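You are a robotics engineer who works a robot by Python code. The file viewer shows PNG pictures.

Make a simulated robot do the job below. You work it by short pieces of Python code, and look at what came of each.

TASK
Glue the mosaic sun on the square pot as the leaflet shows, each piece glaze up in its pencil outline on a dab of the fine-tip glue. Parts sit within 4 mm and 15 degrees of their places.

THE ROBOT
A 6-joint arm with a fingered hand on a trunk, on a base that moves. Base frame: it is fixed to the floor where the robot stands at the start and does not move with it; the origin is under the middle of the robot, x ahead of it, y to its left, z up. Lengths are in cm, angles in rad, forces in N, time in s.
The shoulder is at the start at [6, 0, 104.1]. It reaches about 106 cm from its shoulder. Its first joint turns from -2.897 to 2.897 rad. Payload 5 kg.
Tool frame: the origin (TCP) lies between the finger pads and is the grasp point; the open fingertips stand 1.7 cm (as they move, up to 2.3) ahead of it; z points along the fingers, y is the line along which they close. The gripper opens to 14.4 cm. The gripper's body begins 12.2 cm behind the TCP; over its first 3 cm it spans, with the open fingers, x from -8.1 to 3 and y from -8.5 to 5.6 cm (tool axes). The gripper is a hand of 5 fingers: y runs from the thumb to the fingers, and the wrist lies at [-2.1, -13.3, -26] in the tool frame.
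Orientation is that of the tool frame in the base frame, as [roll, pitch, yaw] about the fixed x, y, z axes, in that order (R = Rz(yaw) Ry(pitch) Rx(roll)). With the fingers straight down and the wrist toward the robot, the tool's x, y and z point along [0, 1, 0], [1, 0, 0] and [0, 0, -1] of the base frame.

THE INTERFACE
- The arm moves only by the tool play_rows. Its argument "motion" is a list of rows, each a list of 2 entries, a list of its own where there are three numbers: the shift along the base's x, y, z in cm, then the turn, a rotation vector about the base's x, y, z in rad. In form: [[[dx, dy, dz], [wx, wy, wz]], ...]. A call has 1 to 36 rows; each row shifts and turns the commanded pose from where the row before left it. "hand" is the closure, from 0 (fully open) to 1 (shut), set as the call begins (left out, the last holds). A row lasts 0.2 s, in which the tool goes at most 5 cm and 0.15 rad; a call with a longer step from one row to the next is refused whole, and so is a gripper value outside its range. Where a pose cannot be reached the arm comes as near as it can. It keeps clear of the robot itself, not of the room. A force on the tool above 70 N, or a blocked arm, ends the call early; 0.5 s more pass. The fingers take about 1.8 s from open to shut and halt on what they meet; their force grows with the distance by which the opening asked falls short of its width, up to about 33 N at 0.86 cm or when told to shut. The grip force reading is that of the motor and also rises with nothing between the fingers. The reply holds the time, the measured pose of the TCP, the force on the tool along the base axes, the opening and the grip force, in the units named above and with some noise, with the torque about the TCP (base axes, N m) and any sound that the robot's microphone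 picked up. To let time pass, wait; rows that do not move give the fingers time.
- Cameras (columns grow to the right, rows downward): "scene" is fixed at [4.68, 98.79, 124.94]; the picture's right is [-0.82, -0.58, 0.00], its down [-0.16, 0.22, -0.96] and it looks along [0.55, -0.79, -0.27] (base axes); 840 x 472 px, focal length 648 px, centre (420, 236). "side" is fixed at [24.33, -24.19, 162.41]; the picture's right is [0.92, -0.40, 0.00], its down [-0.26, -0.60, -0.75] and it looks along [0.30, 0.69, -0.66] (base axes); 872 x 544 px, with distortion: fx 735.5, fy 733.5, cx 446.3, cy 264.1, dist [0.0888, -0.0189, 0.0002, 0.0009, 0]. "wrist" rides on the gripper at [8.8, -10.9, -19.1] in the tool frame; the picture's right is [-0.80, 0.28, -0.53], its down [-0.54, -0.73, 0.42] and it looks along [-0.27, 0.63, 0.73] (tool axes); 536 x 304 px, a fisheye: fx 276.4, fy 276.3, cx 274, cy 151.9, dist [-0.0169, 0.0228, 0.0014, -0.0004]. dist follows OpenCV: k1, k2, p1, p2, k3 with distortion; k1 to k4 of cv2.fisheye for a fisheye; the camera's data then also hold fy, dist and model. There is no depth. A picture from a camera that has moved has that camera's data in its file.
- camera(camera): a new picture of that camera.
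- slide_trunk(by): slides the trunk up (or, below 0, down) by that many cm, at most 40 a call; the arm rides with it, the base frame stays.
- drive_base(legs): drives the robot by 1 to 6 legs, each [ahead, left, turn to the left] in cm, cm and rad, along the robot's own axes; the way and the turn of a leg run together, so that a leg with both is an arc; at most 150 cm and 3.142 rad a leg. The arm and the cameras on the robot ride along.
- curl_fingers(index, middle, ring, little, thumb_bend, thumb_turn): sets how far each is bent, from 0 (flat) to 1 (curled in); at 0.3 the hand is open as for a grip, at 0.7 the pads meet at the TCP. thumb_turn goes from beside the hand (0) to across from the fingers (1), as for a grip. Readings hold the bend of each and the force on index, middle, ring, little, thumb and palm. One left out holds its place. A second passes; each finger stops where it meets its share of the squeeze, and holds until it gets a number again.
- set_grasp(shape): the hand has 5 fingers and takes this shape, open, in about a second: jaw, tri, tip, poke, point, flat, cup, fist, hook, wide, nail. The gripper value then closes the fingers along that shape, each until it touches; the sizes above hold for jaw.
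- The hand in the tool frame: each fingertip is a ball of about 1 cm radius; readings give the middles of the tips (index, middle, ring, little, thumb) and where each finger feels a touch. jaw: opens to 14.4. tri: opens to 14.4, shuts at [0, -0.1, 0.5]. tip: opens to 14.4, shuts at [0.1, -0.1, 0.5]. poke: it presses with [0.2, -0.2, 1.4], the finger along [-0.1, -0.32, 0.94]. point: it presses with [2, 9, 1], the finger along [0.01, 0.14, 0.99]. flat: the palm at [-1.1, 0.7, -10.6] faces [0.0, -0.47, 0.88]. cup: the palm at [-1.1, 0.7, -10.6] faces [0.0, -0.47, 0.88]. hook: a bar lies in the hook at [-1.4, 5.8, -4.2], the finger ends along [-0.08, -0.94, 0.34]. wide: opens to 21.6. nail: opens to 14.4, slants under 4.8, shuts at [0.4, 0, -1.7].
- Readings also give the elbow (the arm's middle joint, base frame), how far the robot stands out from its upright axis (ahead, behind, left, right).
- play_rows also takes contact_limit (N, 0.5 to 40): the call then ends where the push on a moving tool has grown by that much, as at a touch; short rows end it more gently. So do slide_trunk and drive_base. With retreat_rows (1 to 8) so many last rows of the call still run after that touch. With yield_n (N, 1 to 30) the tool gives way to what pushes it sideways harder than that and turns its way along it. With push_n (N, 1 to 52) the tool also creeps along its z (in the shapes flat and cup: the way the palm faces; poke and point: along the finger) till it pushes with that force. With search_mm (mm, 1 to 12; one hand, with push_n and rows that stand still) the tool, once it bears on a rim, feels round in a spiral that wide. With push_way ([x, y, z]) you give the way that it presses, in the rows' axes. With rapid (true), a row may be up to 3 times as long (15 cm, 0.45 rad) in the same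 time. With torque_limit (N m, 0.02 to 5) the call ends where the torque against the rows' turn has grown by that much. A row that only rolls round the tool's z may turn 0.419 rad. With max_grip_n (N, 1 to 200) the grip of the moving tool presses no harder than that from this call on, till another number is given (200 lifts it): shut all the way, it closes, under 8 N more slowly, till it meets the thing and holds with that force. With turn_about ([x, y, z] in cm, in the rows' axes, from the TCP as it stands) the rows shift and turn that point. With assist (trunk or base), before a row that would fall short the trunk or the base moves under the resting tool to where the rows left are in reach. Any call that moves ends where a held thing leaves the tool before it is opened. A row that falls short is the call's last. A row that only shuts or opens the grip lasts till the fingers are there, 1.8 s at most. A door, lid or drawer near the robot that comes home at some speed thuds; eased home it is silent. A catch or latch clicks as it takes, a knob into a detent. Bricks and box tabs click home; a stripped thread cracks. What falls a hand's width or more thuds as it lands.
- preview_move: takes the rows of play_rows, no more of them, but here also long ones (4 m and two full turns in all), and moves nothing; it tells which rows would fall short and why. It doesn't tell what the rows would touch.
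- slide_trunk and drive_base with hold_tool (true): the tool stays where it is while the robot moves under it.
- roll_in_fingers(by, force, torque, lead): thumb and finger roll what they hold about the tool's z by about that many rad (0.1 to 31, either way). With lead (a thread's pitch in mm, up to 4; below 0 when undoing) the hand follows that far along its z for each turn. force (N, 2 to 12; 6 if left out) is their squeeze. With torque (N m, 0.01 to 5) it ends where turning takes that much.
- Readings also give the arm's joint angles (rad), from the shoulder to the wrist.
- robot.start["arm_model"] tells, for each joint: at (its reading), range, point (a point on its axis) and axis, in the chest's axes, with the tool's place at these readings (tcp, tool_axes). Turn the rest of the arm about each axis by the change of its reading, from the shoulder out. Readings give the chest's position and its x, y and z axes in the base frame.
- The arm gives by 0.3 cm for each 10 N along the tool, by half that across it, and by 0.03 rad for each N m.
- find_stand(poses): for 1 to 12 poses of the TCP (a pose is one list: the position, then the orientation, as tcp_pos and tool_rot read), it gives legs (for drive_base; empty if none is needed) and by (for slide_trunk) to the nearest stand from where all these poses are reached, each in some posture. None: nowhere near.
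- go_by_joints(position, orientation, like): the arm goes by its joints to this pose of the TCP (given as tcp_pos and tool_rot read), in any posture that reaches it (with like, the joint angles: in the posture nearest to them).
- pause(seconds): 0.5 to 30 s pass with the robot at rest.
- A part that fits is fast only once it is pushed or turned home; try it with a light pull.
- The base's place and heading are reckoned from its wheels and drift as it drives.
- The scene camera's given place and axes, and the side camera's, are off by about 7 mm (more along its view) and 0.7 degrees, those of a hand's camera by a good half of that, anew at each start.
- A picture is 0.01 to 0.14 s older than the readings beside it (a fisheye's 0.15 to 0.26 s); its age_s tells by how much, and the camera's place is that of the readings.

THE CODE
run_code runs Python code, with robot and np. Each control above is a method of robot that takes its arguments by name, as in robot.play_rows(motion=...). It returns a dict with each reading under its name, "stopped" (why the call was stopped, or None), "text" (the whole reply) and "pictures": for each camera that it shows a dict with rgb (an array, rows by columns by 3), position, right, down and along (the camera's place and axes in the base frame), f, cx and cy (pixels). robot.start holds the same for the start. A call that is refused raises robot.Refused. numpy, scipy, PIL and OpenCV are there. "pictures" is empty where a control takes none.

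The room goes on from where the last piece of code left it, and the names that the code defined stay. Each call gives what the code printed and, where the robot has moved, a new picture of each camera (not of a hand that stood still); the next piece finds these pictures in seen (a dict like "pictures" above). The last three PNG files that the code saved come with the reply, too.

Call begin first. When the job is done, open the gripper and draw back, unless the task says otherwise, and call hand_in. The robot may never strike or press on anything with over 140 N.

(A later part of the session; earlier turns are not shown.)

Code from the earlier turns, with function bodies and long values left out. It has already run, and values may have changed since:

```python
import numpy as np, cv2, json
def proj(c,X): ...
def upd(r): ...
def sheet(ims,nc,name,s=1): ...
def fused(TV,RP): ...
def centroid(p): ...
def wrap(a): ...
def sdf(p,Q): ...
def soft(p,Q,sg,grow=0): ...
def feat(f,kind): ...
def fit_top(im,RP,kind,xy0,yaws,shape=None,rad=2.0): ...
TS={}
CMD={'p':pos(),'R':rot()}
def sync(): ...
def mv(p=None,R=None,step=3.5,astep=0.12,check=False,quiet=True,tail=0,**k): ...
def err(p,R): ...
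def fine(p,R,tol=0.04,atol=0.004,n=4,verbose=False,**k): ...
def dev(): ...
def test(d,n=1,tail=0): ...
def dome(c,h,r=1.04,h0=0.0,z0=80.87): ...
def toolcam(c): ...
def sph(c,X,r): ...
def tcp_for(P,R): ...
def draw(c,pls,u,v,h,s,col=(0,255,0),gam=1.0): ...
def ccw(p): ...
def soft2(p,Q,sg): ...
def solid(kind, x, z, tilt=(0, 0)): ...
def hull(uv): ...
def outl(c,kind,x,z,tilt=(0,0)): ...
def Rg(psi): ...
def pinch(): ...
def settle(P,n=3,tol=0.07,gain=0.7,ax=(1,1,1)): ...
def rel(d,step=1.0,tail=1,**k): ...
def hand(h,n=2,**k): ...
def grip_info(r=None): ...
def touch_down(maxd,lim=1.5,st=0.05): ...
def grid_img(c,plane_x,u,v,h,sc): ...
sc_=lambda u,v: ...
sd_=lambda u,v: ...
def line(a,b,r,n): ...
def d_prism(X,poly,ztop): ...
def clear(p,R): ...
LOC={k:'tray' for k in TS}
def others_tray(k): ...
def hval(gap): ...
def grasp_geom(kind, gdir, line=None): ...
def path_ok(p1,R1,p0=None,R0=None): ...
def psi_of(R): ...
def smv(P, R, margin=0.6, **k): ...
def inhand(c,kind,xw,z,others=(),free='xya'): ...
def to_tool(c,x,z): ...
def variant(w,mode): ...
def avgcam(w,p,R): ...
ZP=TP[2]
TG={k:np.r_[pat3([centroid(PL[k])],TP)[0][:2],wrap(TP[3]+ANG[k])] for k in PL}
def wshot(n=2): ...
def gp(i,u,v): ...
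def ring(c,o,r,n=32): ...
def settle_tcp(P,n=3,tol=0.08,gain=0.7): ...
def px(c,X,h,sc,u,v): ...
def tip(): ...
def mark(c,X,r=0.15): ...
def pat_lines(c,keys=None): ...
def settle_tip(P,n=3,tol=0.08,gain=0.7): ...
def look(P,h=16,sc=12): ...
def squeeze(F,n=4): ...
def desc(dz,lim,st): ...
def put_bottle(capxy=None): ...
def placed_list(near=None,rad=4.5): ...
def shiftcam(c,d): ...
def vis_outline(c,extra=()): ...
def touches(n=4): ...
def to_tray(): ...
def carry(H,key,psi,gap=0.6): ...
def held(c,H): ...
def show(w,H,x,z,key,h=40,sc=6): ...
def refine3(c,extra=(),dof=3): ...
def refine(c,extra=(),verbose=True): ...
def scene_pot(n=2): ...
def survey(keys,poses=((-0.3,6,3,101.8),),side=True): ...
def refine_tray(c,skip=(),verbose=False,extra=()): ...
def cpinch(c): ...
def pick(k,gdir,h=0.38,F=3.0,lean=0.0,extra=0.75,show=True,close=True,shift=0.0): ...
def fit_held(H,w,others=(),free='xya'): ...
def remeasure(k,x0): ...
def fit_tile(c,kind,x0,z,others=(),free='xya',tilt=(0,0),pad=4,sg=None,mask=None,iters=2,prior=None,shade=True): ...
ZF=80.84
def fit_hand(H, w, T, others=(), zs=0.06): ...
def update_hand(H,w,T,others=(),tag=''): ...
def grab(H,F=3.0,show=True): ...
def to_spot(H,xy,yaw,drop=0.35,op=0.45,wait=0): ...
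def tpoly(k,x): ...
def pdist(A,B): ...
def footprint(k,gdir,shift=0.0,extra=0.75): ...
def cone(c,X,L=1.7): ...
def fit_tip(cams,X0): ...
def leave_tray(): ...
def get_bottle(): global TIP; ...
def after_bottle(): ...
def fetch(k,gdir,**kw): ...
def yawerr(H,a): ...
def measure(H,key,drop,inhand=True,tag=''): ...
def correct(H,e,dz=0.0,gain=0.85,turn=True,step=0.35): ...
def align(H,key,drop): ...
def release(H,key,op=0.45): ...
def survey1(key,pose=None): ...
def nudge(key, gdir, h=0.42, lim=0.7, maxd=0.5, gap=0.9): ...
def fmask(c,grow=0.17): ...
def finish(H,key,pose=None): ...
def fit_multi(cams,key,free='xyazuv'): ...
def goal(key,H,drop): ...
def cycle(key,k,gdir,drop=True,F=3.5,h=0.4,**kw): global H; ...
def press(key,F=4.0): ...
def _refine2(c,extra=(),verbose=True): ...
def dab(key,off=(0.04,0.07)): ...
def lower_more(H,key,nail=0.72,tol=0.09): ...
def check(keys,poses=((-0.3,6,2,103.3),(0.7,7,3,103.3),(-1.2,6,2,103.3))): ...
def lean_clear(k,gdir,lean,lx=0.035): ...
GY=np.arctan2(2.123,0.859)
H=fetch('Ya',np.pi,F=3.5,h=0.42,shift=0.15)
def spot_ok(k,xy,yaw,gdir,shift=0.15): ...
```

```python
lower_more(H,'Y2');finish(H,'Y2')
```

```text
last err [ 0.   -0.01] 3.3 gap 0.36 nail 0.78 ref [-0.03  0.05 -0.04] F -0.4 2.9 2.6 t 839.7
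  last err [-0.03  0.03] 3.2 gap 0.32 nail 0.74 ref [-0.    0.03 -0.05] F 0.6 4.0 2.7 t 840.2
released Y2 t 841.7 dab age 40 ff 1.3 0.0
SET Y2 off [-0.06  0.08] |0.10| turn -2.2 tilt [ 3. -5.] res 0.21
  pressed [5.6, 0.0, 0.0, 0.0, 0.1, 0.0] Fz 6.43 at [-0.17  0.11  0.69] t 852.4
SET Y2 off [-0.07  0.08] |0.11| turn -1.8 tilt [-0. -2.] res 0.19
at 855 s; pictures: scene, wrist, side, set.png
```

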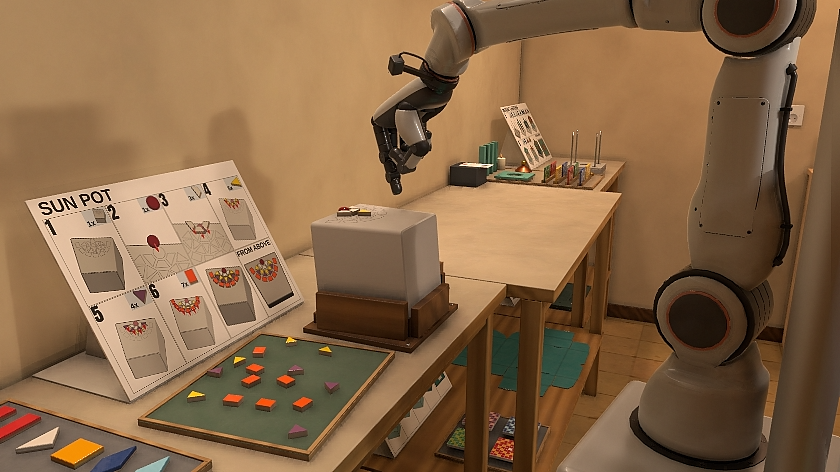

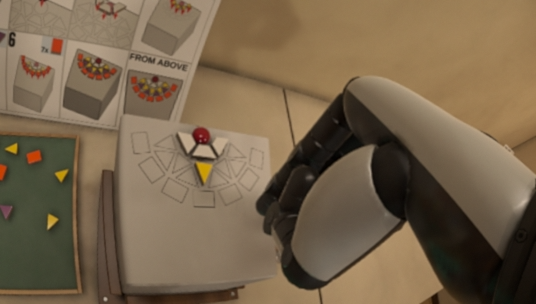

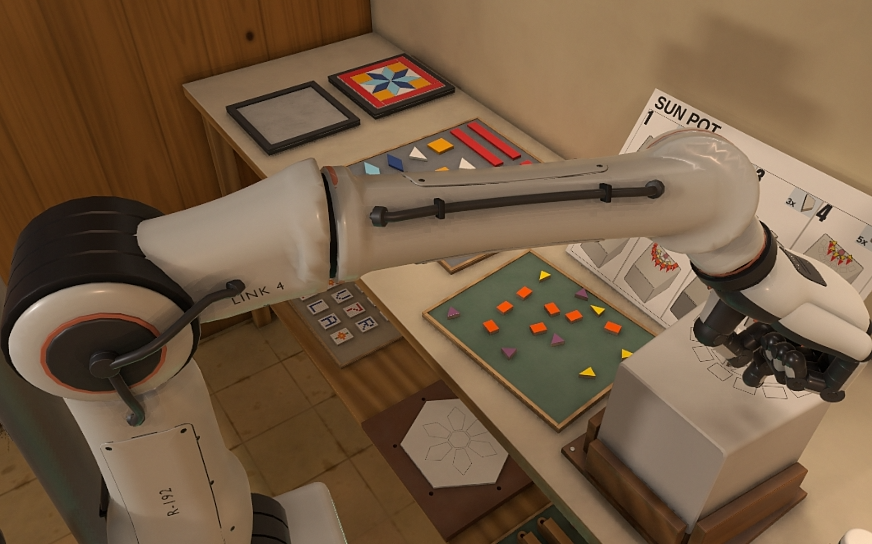

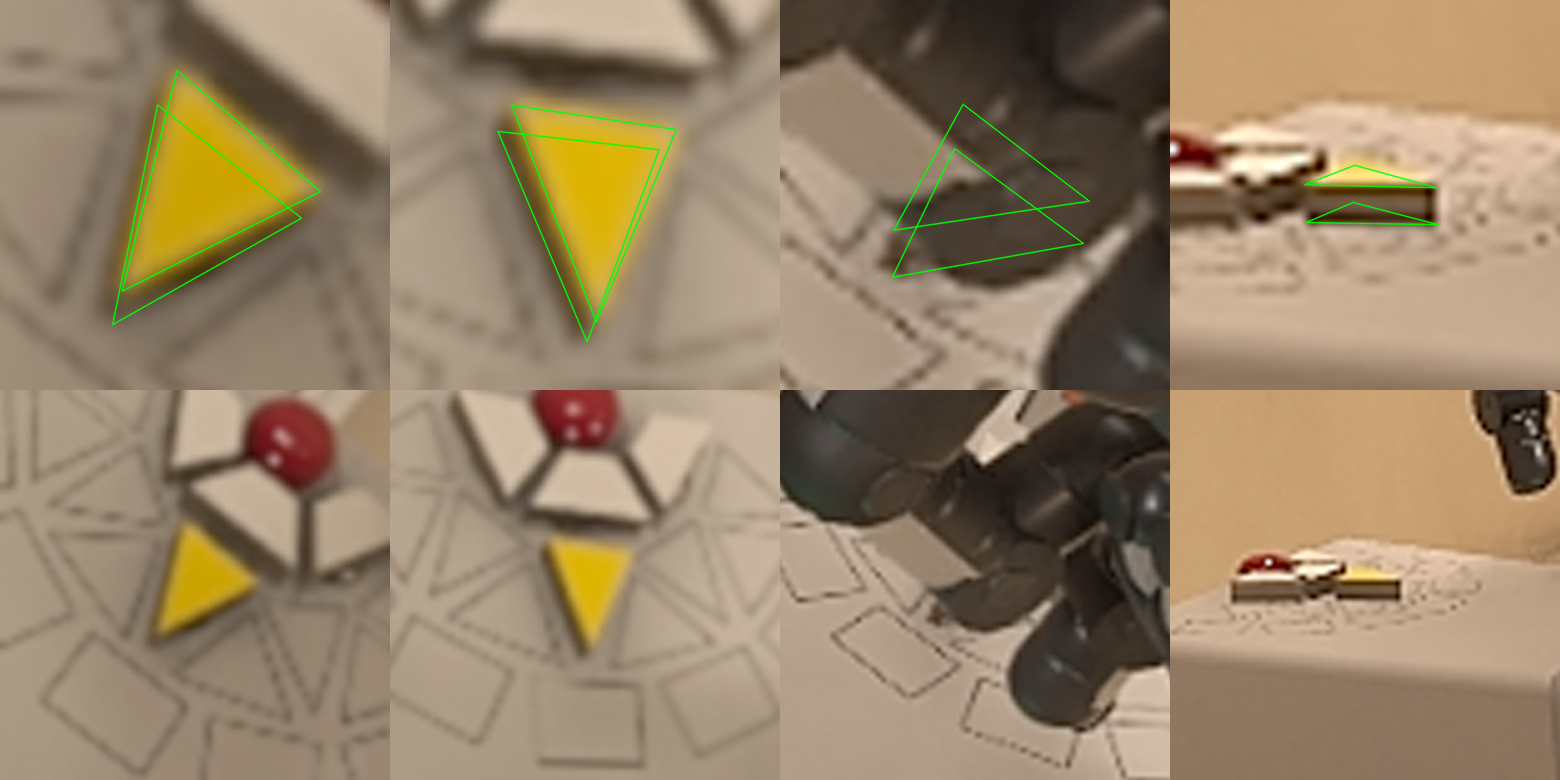

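```python
out,cams,s,c=check(['W0','W1','W2','Y2'])
X=np.r_[TG['W1'][:2],ZP+0.4]
sheet([draw(q,[],*proj(q,X)[0],32,12,gam=0.9) for q in(s,c)],2,'b.png')
```

```text
W0 off [0.02 0.03] turn -3.5 z 0.04 tilt [-0.7  4.9]
W1 off [0.11 0.06] turn -1.0 z 0.09 tilt [1.7 3.1]
W2 off [0.15 0.12] turn 1.7 z 0.05 tilt [1.  1.8]
Y2 off [-0.09  0.06] turn -2.2 z 0.0 tilt [ 3.  -0.2]
at 864 s; pictures: scene, wrist, side, a.png, b.png
```

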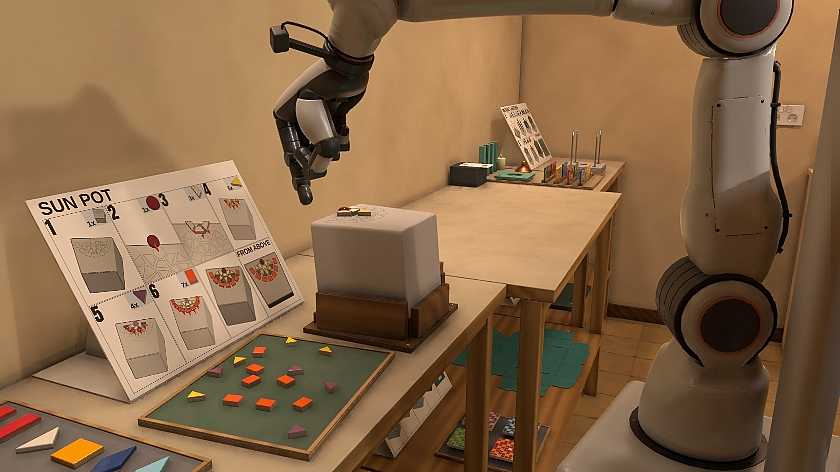

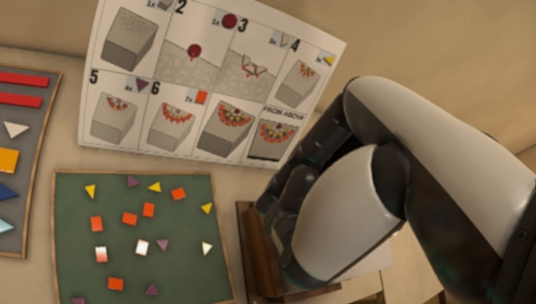

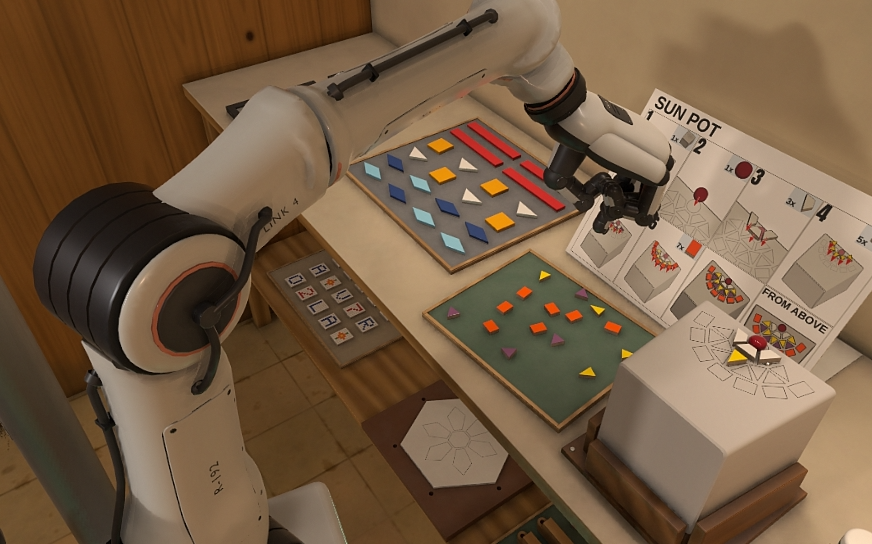

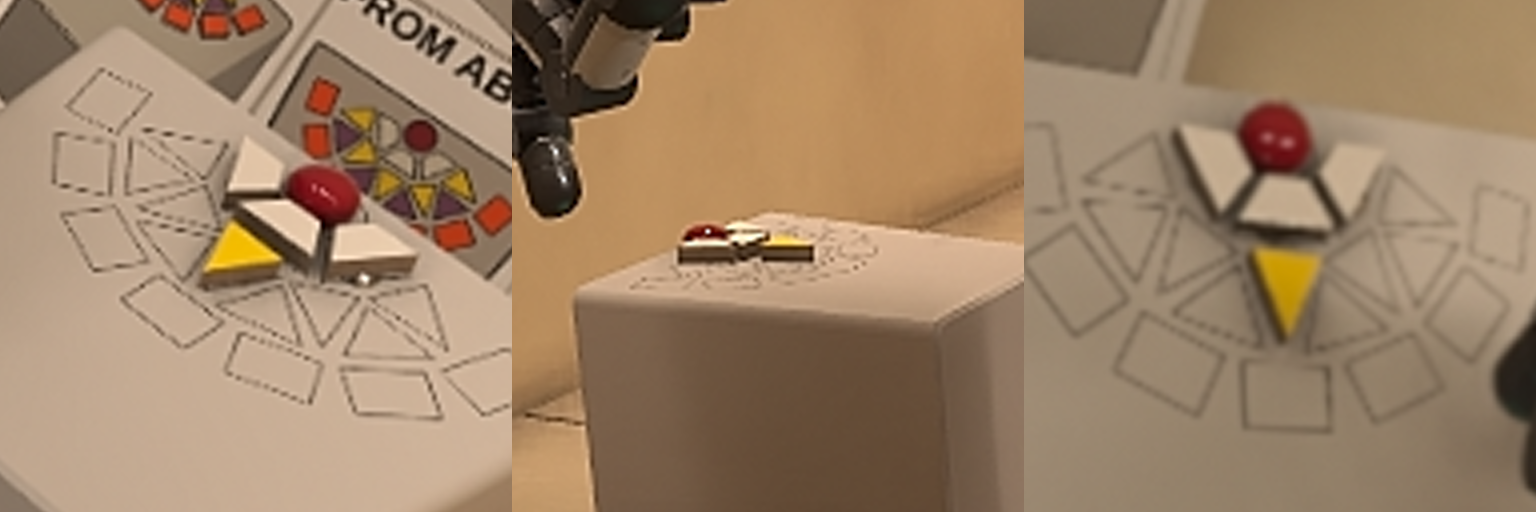

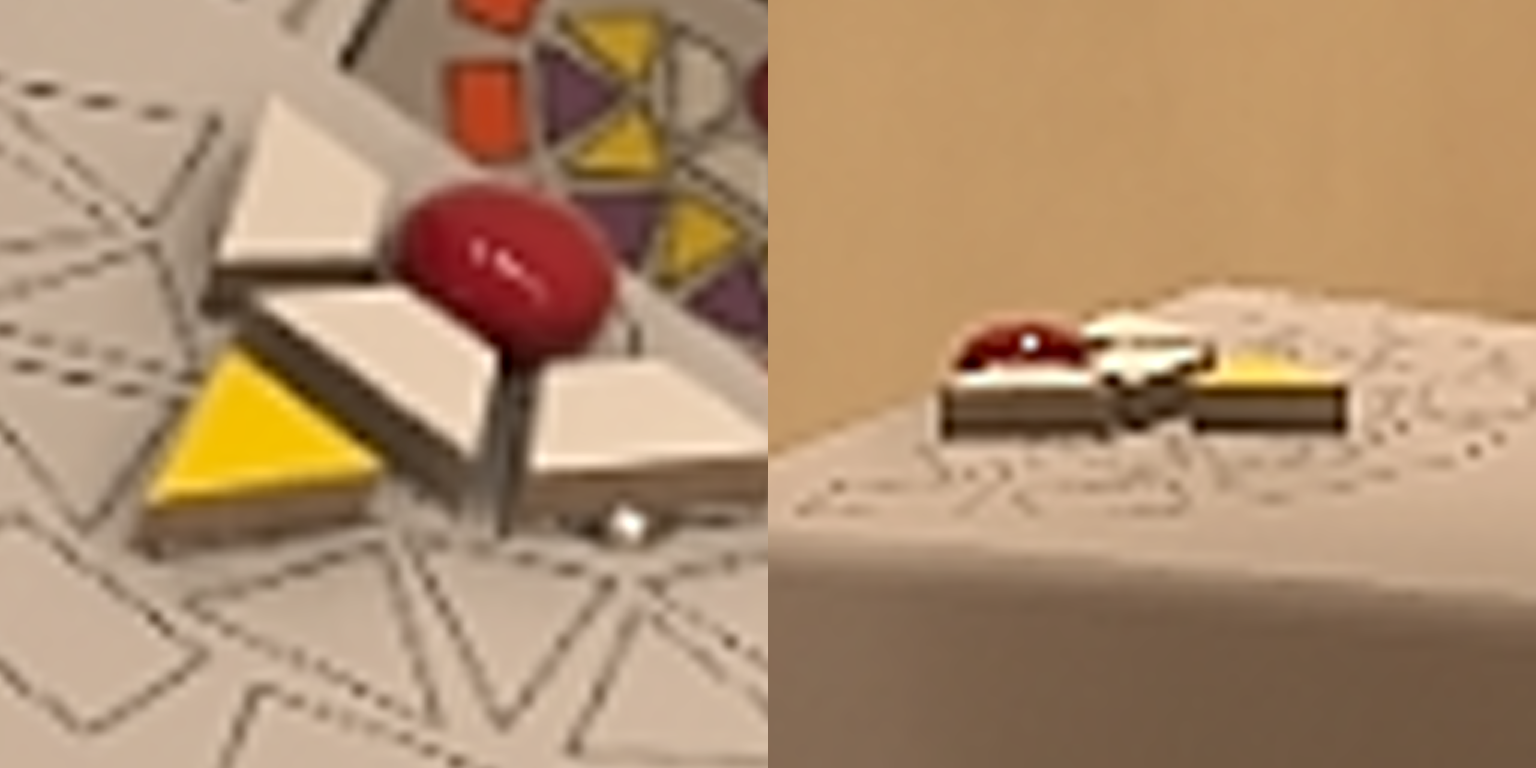

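```python
upd(robot.set_grasp(shape='nail'))
for k in ('Ye','Yd'):
    for g,n in ((np.pi,'pi'),(GY,'GY'),(-GY,'-GY'),(0,'0'),(GY+np.pi,'GY+pi'),(np.pi-GY,'pi-GY')):
        print(k,n,footprint(k,g)[:2],[ (l,lean_clear(k,g,l)[1].tolist()) for l in (0,-0.15,-0.25,-0.35,0.2)])
for k in ('Pa','Pc'):
    for g in (np.pi,np.radians(-57),np.radians(57),0,np.radians(123),np.radians(-123)):
        print(k,round(np.degrees(g)),grasp_geom('P',g),footprint(k,g,0.12))
```

```text
Ye pi (-9, (2.7, 'Yd')) [(0, [1.1, -1.0, 9.9]), (-0.15, [2.2, -0.2, 9.7]), (-0.25, [2.8, 0.5, 9.5]), (-0.35, [3.5, 1.3, 9.3]), (0.2, [-0.7, -2.0, 10.1])]
Ye GY (-121, (2.31, 'Pb')) [(0, [4.1, 1.8, 8.3]), (-0.15, [3.7, 1.3, 5.8]), (-0.25, [3.4, 1.0, 4.1]), (-0.35, [2.8, 0.6, 2.5]), (0.2, [4.7, 2.3, 10.4])]
Ye -GY (103, (3.46, 'Pb')) [(0, [-3.0, -0.3, 10.3]), (-0.15, [-2.8, -0.3, 11.6]), (-0.25, [-2.7, -0.2, 12.4]), (-0.35, [-2.6, -0.1, 13.2]), (0.2, [-3.4, -0.5, 8.8])]
Ye 0 (171, (0.13, 'Yd')) [(0, [-1.1, 2.5, 9.0]), (-0.15, [-2.7, 1.6, 9.5]), (-0.25, [-3.8, 0.9, 9.5]), (-0.35, [-4.4, 0.3, 9.6]), (0.2, [0.8, 3.8, 6.9])]
Ye GY+pi (59, (3.07, 'Pb')) [(0, [-1.4, 1.9, 9.3]), (-0.15, [0.6, 2.5, 10.3]), (-0.25, [1.9, 2.7, 10.8]), (-0.35, [3.4, 2.8, 11.2]), (0.2, [-4.2, 0.7, 8.0])]
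Ye pi-GY (-77, (0.9, 'Pb')) [(0, [1.6, -0.8, 13.8]), (-0.15, [1.6, -0.8, 10.8]), (-0.25, [1.6, -0.9, 8.7]), (-0.35, [1.5, -0.9, 6.6]), (0.2, [1.7, -0.7, 13.9])]
Yd pi (143, (2.99, 'Ye')) [(0, [-0.8, 2.4, 4.1]), (-0.15, [-2.7, 1.4, 4.2]), (-0.25, [-3.9, 0.7, 4.3]), (-0.35, [-5.3, 0.1, 4.4]), (0.2, [2.5, 3.8, 1.1])]
Yd GY (31, (0.73, 'Ye')) [(0, [-0.2, 1.4, 3.8]), (-0.15, [1.9, 1.8, 4.0]), (-0.25, [3.3, 2.1, 4.0]), (-0.35, [4.0, 2.4, 4.1]), (0.2, [-3.1, 0.7, 3.5])]
Yd -GY (-105, (-1.75, 'Og')) [(0, [1.8, -0.7, 3.8]), (-0.15, [1.5, -1.0, 0.9]), (-0.25, [1.3, -1.2, -1.0]), (-0.35, [1.1, -1.4, -2.9]), (0.2, [2.2, -0.3, 5.8])]
Yd 0 (-37, (2.47, 'Ye')) [(0, [0.1, -2.0, 4.8]), (-0.15, [0.7, -1.1, 4.4]), (-0.25, [1.1, -0.6, 4.1]), (-0.35, [1.5, 0.2, 3.8]), (0.2, [-1.1, -2.9, 5.3])]
Yd GY+pi (-149, (1.7, 'Og')) [(0, [5.4, 3.1, 3.0]), (-0.15, [3.9, 2.2, 1.5]), (-0.25, [2.8, 1.4, 0.4]), (-0.35, [1.9, 0.7, -0.7]), (0.2, [6.3, 3.9, 3.4])]
Yd pi-GY (75, (0.85, 'Og')) [(0, [-3.4, -0.2, 3.4]), (-0.15, [-2.1, 0.2, 4.6]), (-0.25, [-1.2, 0.3, 5.4]), (-0.35, [-0.5, 0.4, 6.2]), (0.2, [-3.3, -0.9, 2.0])]
Pa 180 (array([-0.299,  0.   ]), np.float64(1.7927418129632864)) (164, (1.66, 'Od'), array([ 9.5, 15.5,  0.2]))
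Pa -57 (array([ 0.177, -0.273]), np.float64(1.955572894236093)) (-73, (-0.13, 'Yc'), array([13.5, 12.2,  4.5]))
Pa 57 (array([0.177, 0.273]), np.float64(1.9555728942360922)) (41, (-1.56, 'Oe'), array([ 9.7, 13.3,  0.5]))
Pa 0 (array([-0.299,  0.   ]), np.float64(1.7927418129632864)) (-16, (0.45, 'Od'), array([12.9, 11.7,  0.9]))
Pa 123 (array([ 0.177, -0.273]), np.float64(1.9555728942360928)) (107, (-1.1, 'Yc'), array([ 6. , 11.8,  1.7]))
Pa -123 (array([0.177, 0.273]), np.float64(1.955572894236092)) (-139, (1.01, 'Oe'), array([17.3, 14.8, -1. ]))
Pc 180 (array([-0.299,  0.   ]), np.float64(1.7927418129632864)) (-116, (0.33, 'Oc'), array([13.6, 11.2, 14.9]))
Pc -57 (array([ 0.177, -0.273]), np.float64(1.955572894236093)) (7, (1.64, 'Of'), array([11.4,  9.4, 14.9]))
Pc 57 (array([0.177, 0.273]), np.float64(1.9555728942360922)) (121, (1.05, 'Oc'), array([ 4.5, 10.5, 17.2]))
Pc 0 (array([-0.299,  0.   ]), np.float64(1.7927418129632864)) (64, (1.61, 'Oc'), array([ 6.1, 11.1, 15.7]))
Pc 123 (array([ 0.177, -0.273]), np.float64(1.9555728942360928)) (-173, (-0.18, 'Of'), array([ 6.9, 11.9, 14.1]))
Pc -123 (array([0.177, 0.273]), np.float64(1.955572894236092)) (-59, (0.58, 'Oc'), array([12.6, 10.2, 18.7]))
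at 865 s; pictures: scene, wrist, side
```

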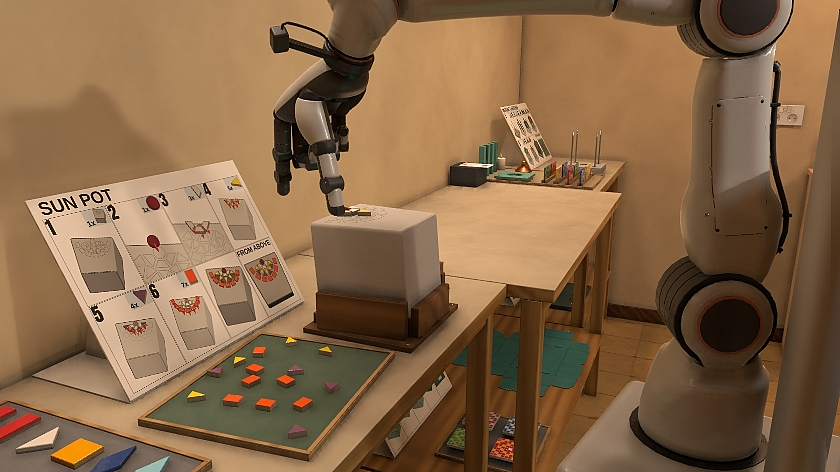

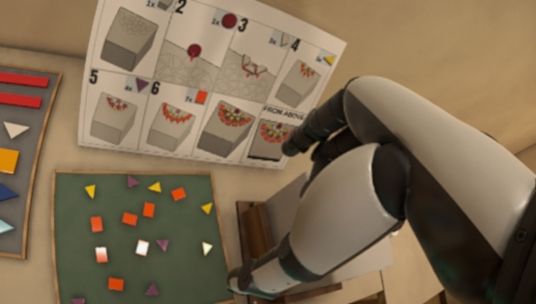

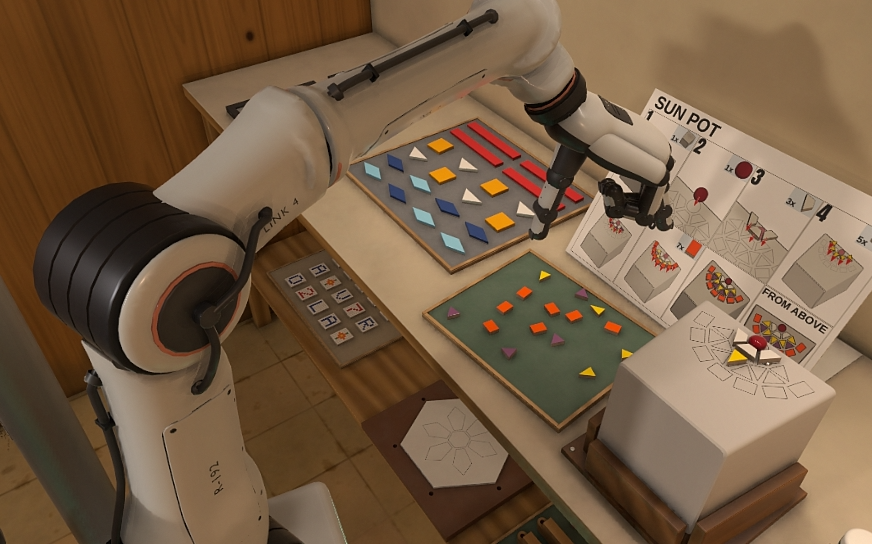

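```python
for xy,y in [((65.5,35.0),170),((65,34.5),160),((64.4,52.6),150),((64.4,52.6),160),((71.5,55.3),150)]:
    print(xy,y,spot_ok('Ye',xy,np.radians(y),GY+np.pi),spot_ok('Ye',xy,np.radians(y),np.pi))
mv([67,42,104],Rg(0.6),step=4.8,astep=0.14,check=True,hand=0.85)
H=pick('Ye',wrap(GY+np.pi),h=0.46,F=3.5,lean=-0.22,shift=0.05)
print(H['ok'])
```

```text
(65.5, 35.0) 170 (58, (0.58, 'Pb'), array([ 3.1,  7. , 12.9])) (-10, (1.22, 'Pc'), array([ 6.2,  4.1, 13.3]))
(65, 34.5) 160 (48, (1.34, 'Pb'), array([ 4.4,  6.2, 13.5])) (-20, (1.0, 'Pc'), array([ 6.1,  3.9, 14.2]))
(64.4, 52.6) 150 (38, (1.3, 'Pd'), array([20.3, 21.9, 11. ])) (-30, (1.7, 'Ob'), array([23.9, 21.6, 12.1]))
(64.4, 52.6) 160 (48, (1.5, 'Pd'), array([18.2, 21.9, 10.9])) (-20, (1.62, 'Oa'), array([23.5, 21.3, 11.6]))
(71.5, 55.3) 150 (38, (1.09, 'Oa'), array([20.4, 22.4,  4.5])) (-30, (0.83, 'Yb'), array([24.4, 21.9,  5.6]))
Ye psi 59 hover fit [-0.04 -0.    0.01] 0.15 w 1.6
  low fit 2 [0.03 0.01 0.03] 0.18 off [-0.02 -0.01 -0.02] h 0.43 ff [0.0, 0.1, 0.1, 0.1, 0.0, 0.0]
 t 873.8 pinch [70.56 31.44 81.34] w 0.73 ff 3.7 3.4 tips [0.47, 1.39, -1.48] [0.28, -1.64, -1.7] touch [[0.35, 0.64, -0.51], [0.63, -1.0, -0.7]] F [-0.07, 0.0, 0.21] None
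  closed fit [-0.12  0.04  0.17] 0.17 tool [ 0.67 -0.42 -0.1 ] turn in grip 9
  lifted in hand [ 0.69 -0.44 -0.1 ] turn 9 tilt [-2.  2.] res 0.19 [0.01 0.  ] T [[0.4, 0.65, -0.58], [0.64, -0.98, -0.68]]
True
at 876 s; pictures: scene, wrist, side, pick.png
```

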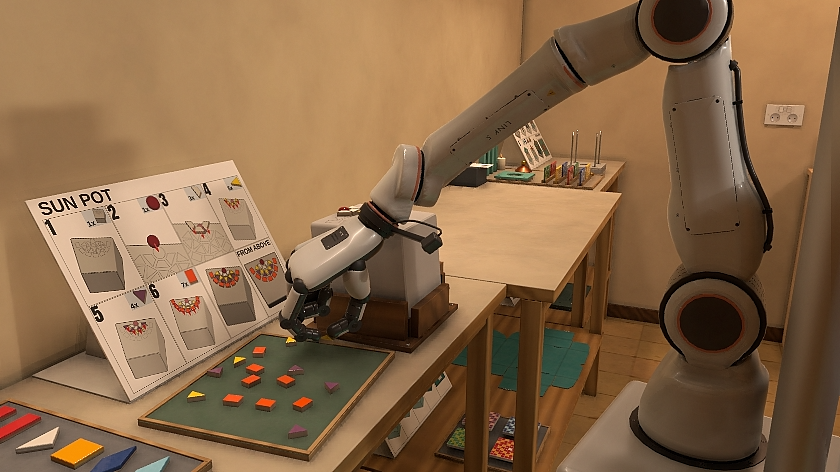

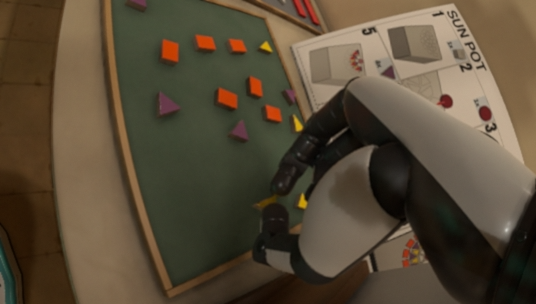

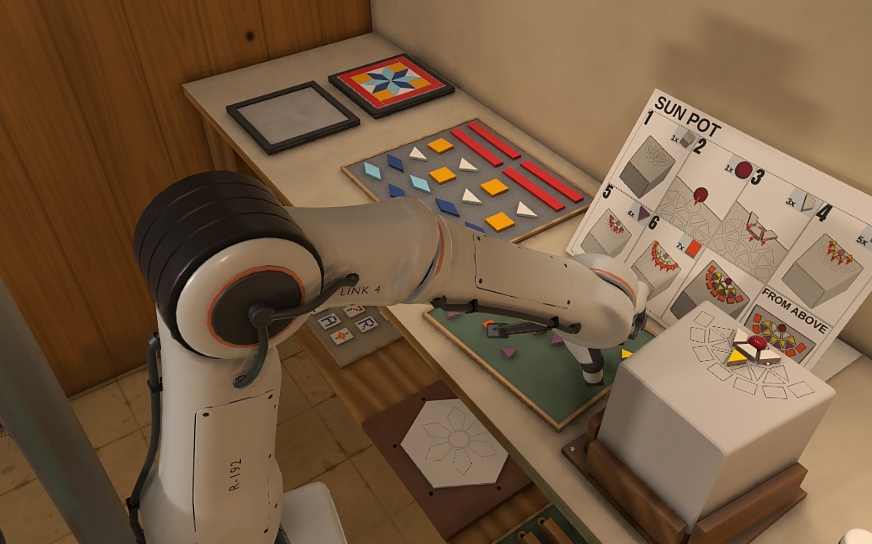

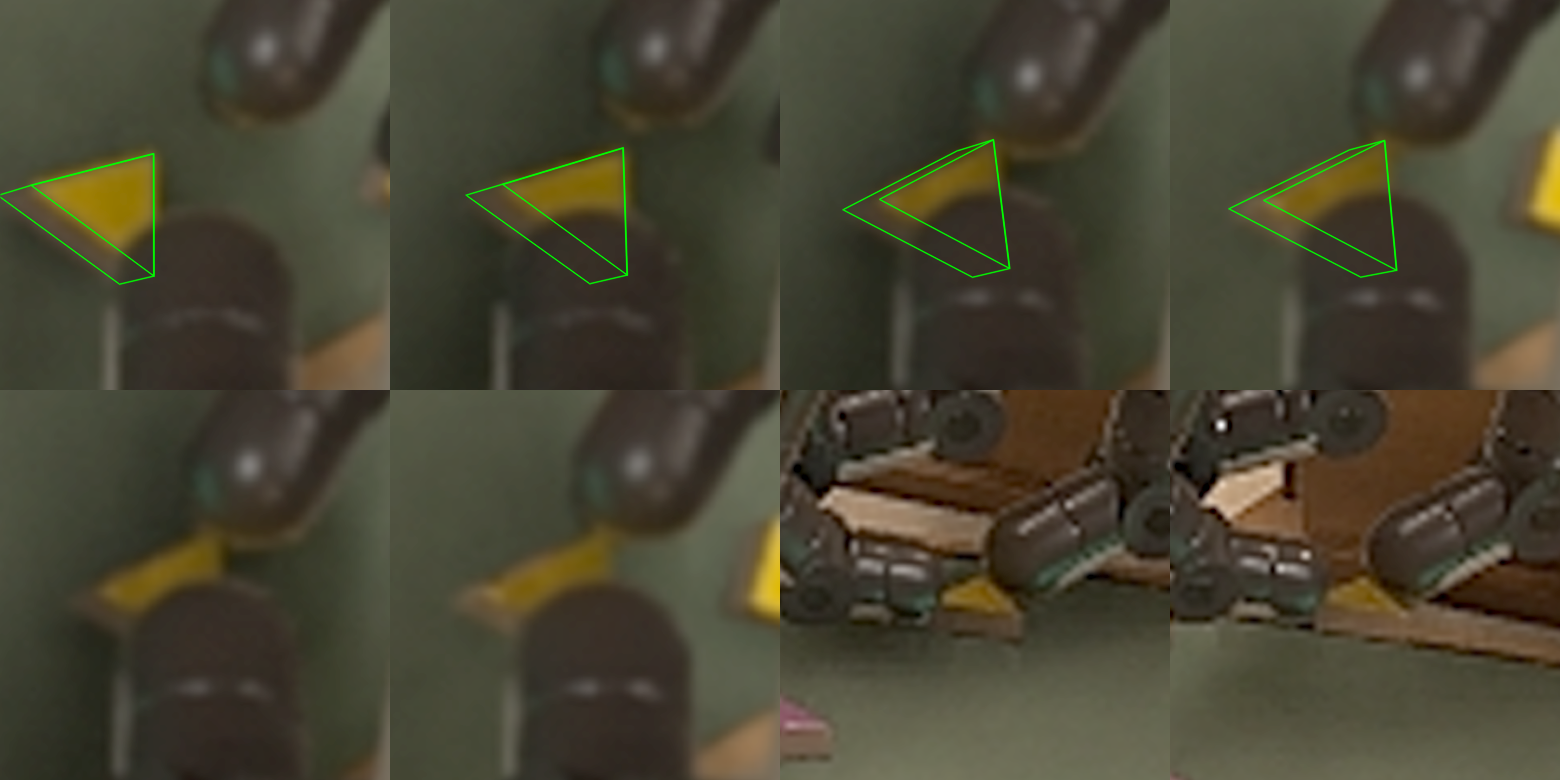

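```python
to_spot(H,(65.2,34.5),np.radians(165),drop=0.25)
for xy in [(64.4,53),(63.5,53.5),(66,54),(71.5,55.3),(70,55)]:
    for y in (215,230,250):
        print(xy,y,spot_ok('Yd',xy,np.radians(y),GY),spot_ok('Yd',xy,np.radians(y),np.pi))
```

```text
before release in hand [ 0.71 -0.34 -0.11] turn 9 tilt [ 2. -1.] res 0.18 [0.04 0.04] T [[0.39, 0.8, -0.62], [0.09, -0.81, -0.69]]
   gap 0.16
  LANDED [65.1  34.33  2.85] shift in tool axes [ 0.13 -0.2 ] turn -1.9 0.18
(64.4, 53) 215 (-77, (1.5, 'Ob'), array([24.7, 22.2, 14.9])) (35, (0.51, 'Pd'), array([21.4, 22.3, 11.4]))
(64.4, 53) 230 (-62, (1.52, 'Ob'), array([24.9, 22.4, 14.1])) (50, (1.04, 'Pd'), array([18. , 21.9, 11.4]))
(64.4, 53) 250 (-42, (1.7, 'Ob'), array([25. , 22.6, 12.7])) (70, (0.4, 'Ob'), array([14.9, 19.6, 11. ]))
(63.5, 53.5) 215 (-77, (2.22, 'Ob'), array([25.4, 23. , 15.6])) (35, (-0.16, 'Pd'), array([22.2, 23. , 12.1]))
(63.5, 53.5) 230 (-62, (2.28, 'Ob'), array([25.6, 23.2, 14.8])) (50, (0.18, 'Pd'), array([18.8, 22.5, 12. ]))
(63.5, 53.5) 250 (-42, (2.46, 'Ob'), array([25.8, 23.4, 13.4])) (70, (1.07, 'Oc'), array([15.6, 20.1, 11.7]))
(66, 54) 215 (-77, (1.69, 'Oa'), array([25.1, 22.6, 13.4])) (35, (2.36, 'Pd'), array([21.6, 22.7,  9.9]))
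(66, 54) 230 (-62, (1.88, 'Oa'), array([25.4, 22.8, 12.5])) (50, (1.2, 'Ob'), array([18.4, 22.2,  9.8]))
(66, 54) 250 (-42, (1.92, 'Oa'), array([25.5, 23.1, 11.2])) (70, (-0.82, 'Ob'), array([15.4, 19.9,  9.5]))
(71.5, 55.3) 215 (-77, (1.02, 'Yb'), array([24.7, 22.4,  8.4])) (35, (1.6, 'Oa'), array([21. , 22.3,  5. ]))
(71.5, 55.3) 230 (-62, (0.86, 'Yb'), array([25. , 22.8,  7.6])) (50, (0.0, 'Oa'), array([18. , 21.9,  4.9]))
(71.5, 55.3) 250 (-42, (1.04, 'Yb'), array([25.1, 22.6,  6.2])) (70, (-1.66, 'Oa'), array([15. , 19.6,  4.6]))
(70, 55) 215 (-77, (1.37, 'Oa'), array([24.9, 22.4,  9.8])) (35, (1.66, 'Ob'), array([21.2, 22.4,  6.3]))
(70, 55) 230 (-62, (1.21, 'Oa'), array([25.1, 22.8,  8.9])) (50, (0.78, 'Ob'), array([18.1, 22. ,  6.2]))
(70, 55) 250 (-42, (2.0, 'Yb'), array([25.2, 22.8,  7.6])) (70, (-0.78, 'Oa'), array([15.2, 19.7,  5.9]))
at 883 s; pictures: scene, wrist, side, put.png
```

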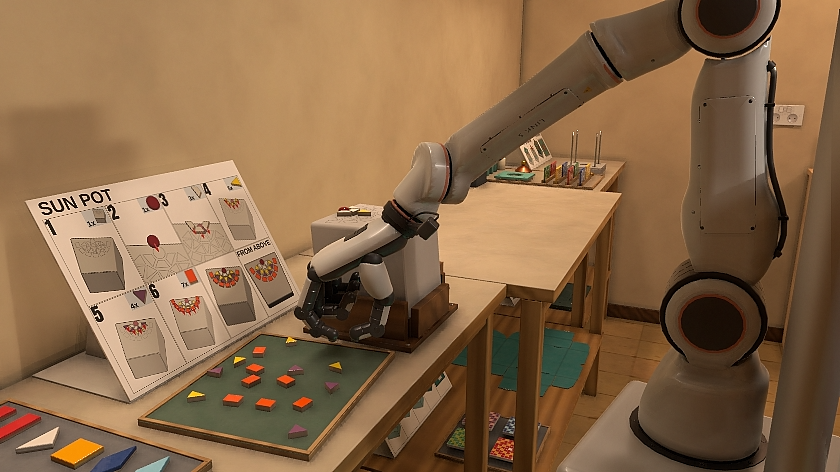

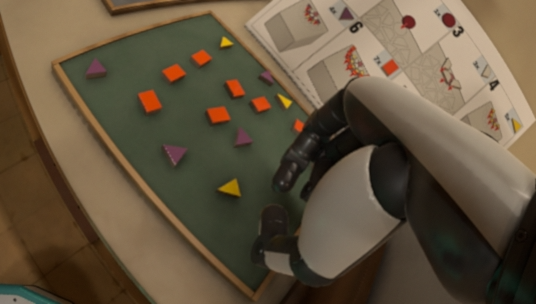

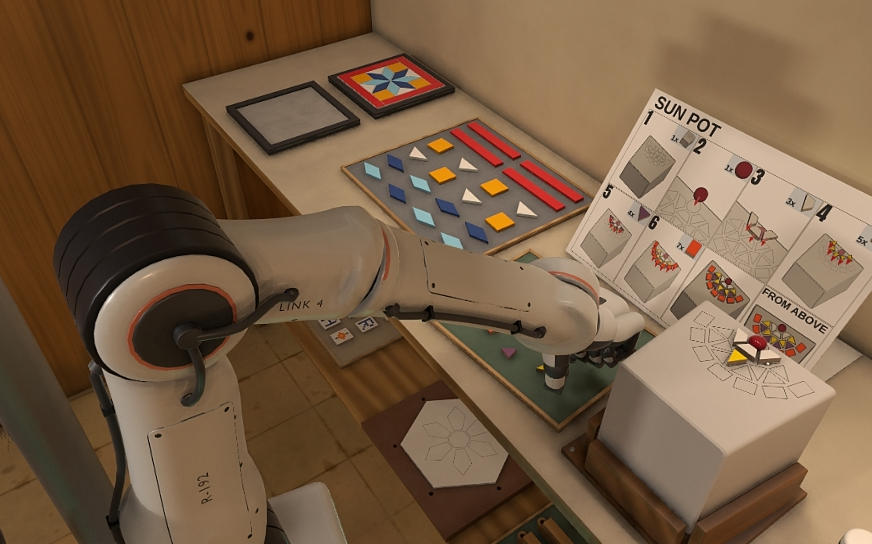

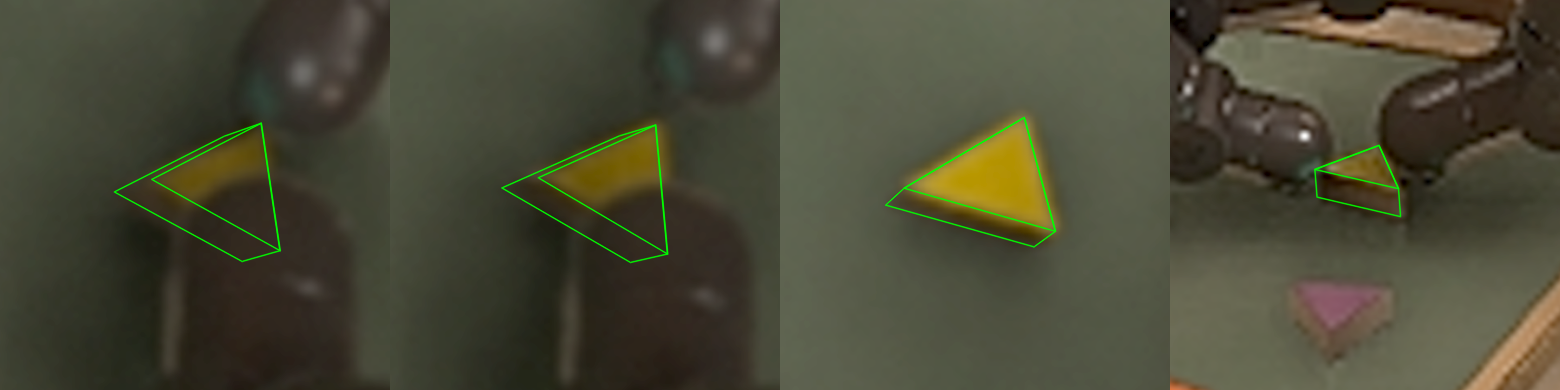

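```python
H=pick('Yd',GY,h=0.45,F=3.5,lean=-0.17,shift=0.05)
print(H['ok'])
```

```text
Yd psi 31 hover fit [0.02 0.01 0.06] 0.17 w 1.54
  low fit 2 [0.04 0.02 0.02] 0.21 off [-0.13  0.03 -0.01] h 0.42 ff [0.1, 0.0, 0.0, 0.0, 0.0, 0.0]
 t 889.2 pinch [76.89 32.16 81.29] w 0.88 ff 4.7 3.0 tips [0.45, 1.39, -1.54] [0.27, -1.55, -1.84] touch [[0.37, 0.83, -0.83], [0.47, -0.85, -0.69]] F [0.1, 0.03, 1.11] None
  closed fit [-0.07  0.08 -0.11] 0.21 tool [ 0.15  0.14 -0.11] turn in grip -6
  lifted in hand [ 0.17  0.1  -0.09] turn -8 tilt [-4. -1.] res 0.31 [0.1  0.07] T [[0.38, 0.81, -0.69], [0.5, -0.92, -0.7]]
True
at 891 s; pictures: scene, wrist, side, pick.png
```

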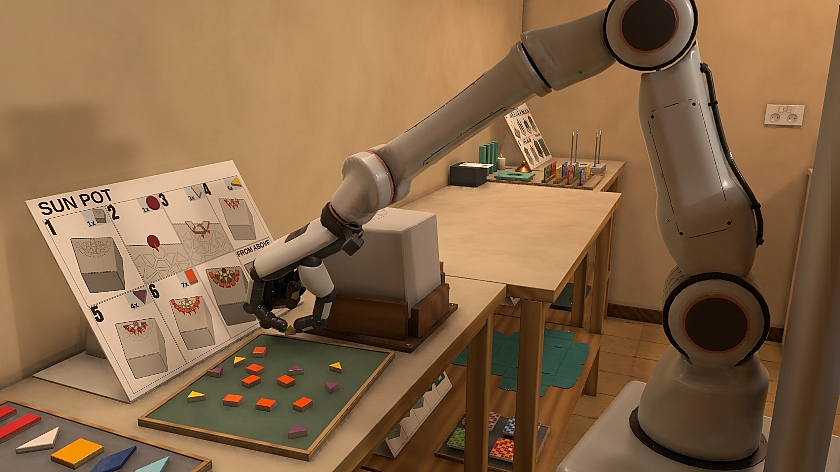

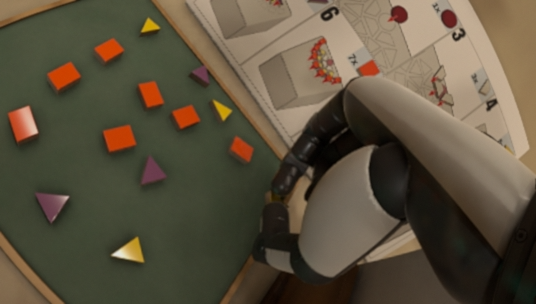

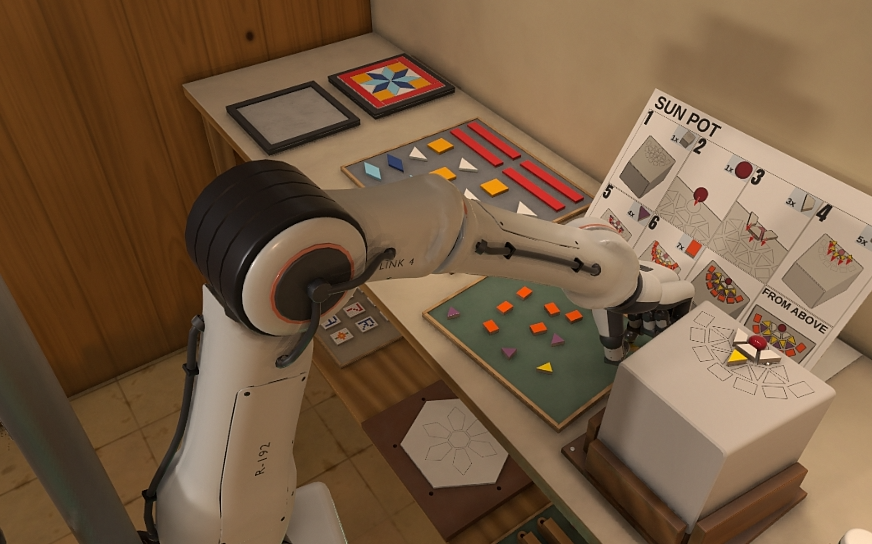

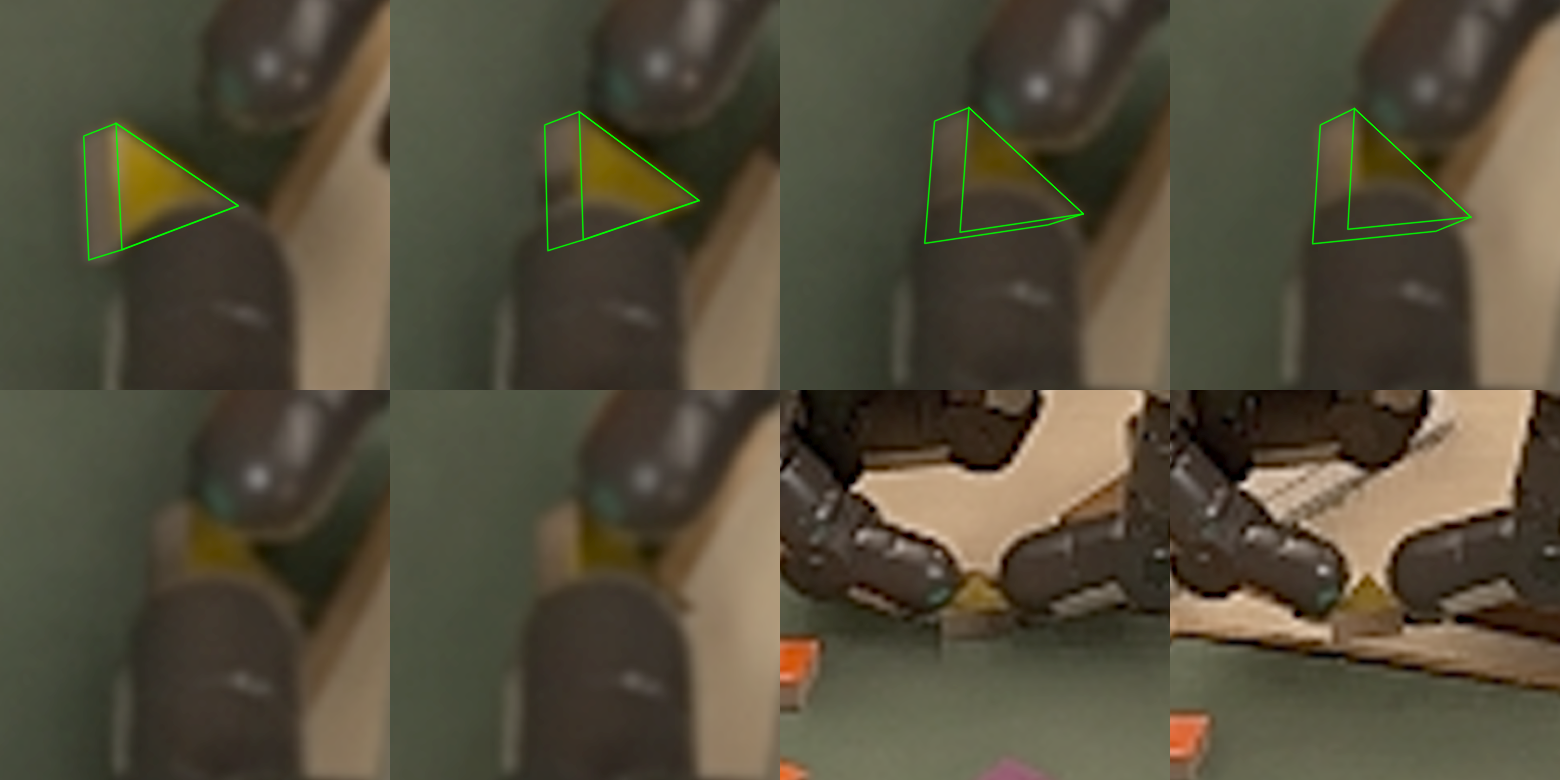

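```python
smv([72,40,ZF+4],CMD['R'],step=3)
to_spot(H,(66,54),np.radians(218),drop=0.25)
for k in TS:
    if LOC[k]=='tray': print(k,TS[k].round(1),footprint(k,np.pi,0.12), footprint(k,0,0.3) if k[0]=='O' else '')
```

```text
before release in hand [ 0.21  0.11 -0.11] turn -5 tilt [-2. -3.] res 0.19 [0.08 0.08] T [[0.6, 0.77, -0.59], [0.62, -0.91, -0.79]]
   gap 0.36
  LANDED [66.22 53.83 -2.49] shift in tool axes [-0.03 -0.  ] turn -3.6 0.16
Yb [74.6 51.9 -2.6] (31, (-1.5, 'Oa'), array([17.9, 18.6,  2.7])) 
Yc [78.4 41.5  2. ] (-64, (-0.41, 'Pa'), array([10.4,  8.6,  4.5])) 
Yd [66.2 53.8 -2.5] (37, (2.14, 'Ob'), array([20.8, 22.4,  9.8])) 
Ye [65.1 34.3  2.9] (-17, (1.44, 'Pc'), array([ 5.8,  3.7, 14. ])) 
Oa [69.7 49.6 -1.2] (113, (-1.61, 'Od'), array([ 9.7, 15.1,  8.3])) (-67, (-0.26, 'Yd'), array([19.6, 17.1, 10.4]))
Ob [65.4 47.8  1.9] (-71, (0.29, 'Yd'), array([19.2, 16.7, 14.9])) (109, (-0.36, 'Of'), array([ 9.1, 15.4, 12.4]))
Oc [61.6 44.9 -3.1] (5, (0.64, 'Ob'), array([16.8, 14.8, 14.4])) (-175, (0.82, 'Ob'), array([11.7, 14.7, 13.6]))
Od [72.  44.6  0. ] (-180, (-0.45, 'Pa'), array([10. , 15.2,  4.7])) (0, (1.0, 'Of'), array([13.5, 11.5,  5.6]))
Oe [74.3 41.9 -1.5] (93, (0.43, 'Od'), array([2.9, 9. , 4.9])) (-87, (0.5, 'Od'), array([11. ,  8.4,  6.9]))
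Of [68.  41.8 -1.6] (86, (-0.55, 'Pb'), array([ 4.1, 11.1, 10. ])) (-94, (-0.26, 'Pb'), array([12.9, 10.5, 11.2]))
Og [78.4 37.5  0.7] (-142, (1.43, 'Yc'), array([9.5, 7. , 0.5])) (38, (1.26, 'Yc'), array([4. , 6.8, 2. ]))
Pa [78.1 45.7 -0.3] (164, (1.66, 'Od'), array([ 9.5, 15.5,  0.2])) 
Pb [69.4 38.6  2.4] (-41, (-0.81, 'Of'), array([ 9.1,  6.7, 10.7])) 
Pc [61.7 39.2  1.1] (-116, (0.33, 'Oc'), array([13.6, 11.2, 14.9])) 
Pd [57.4 49.9  2.5] (-36, (1.48, 'Oc'), array([23.4, 21. , 18.6]))
at 902 s; pictures: scene, wrist, side, put.png
```

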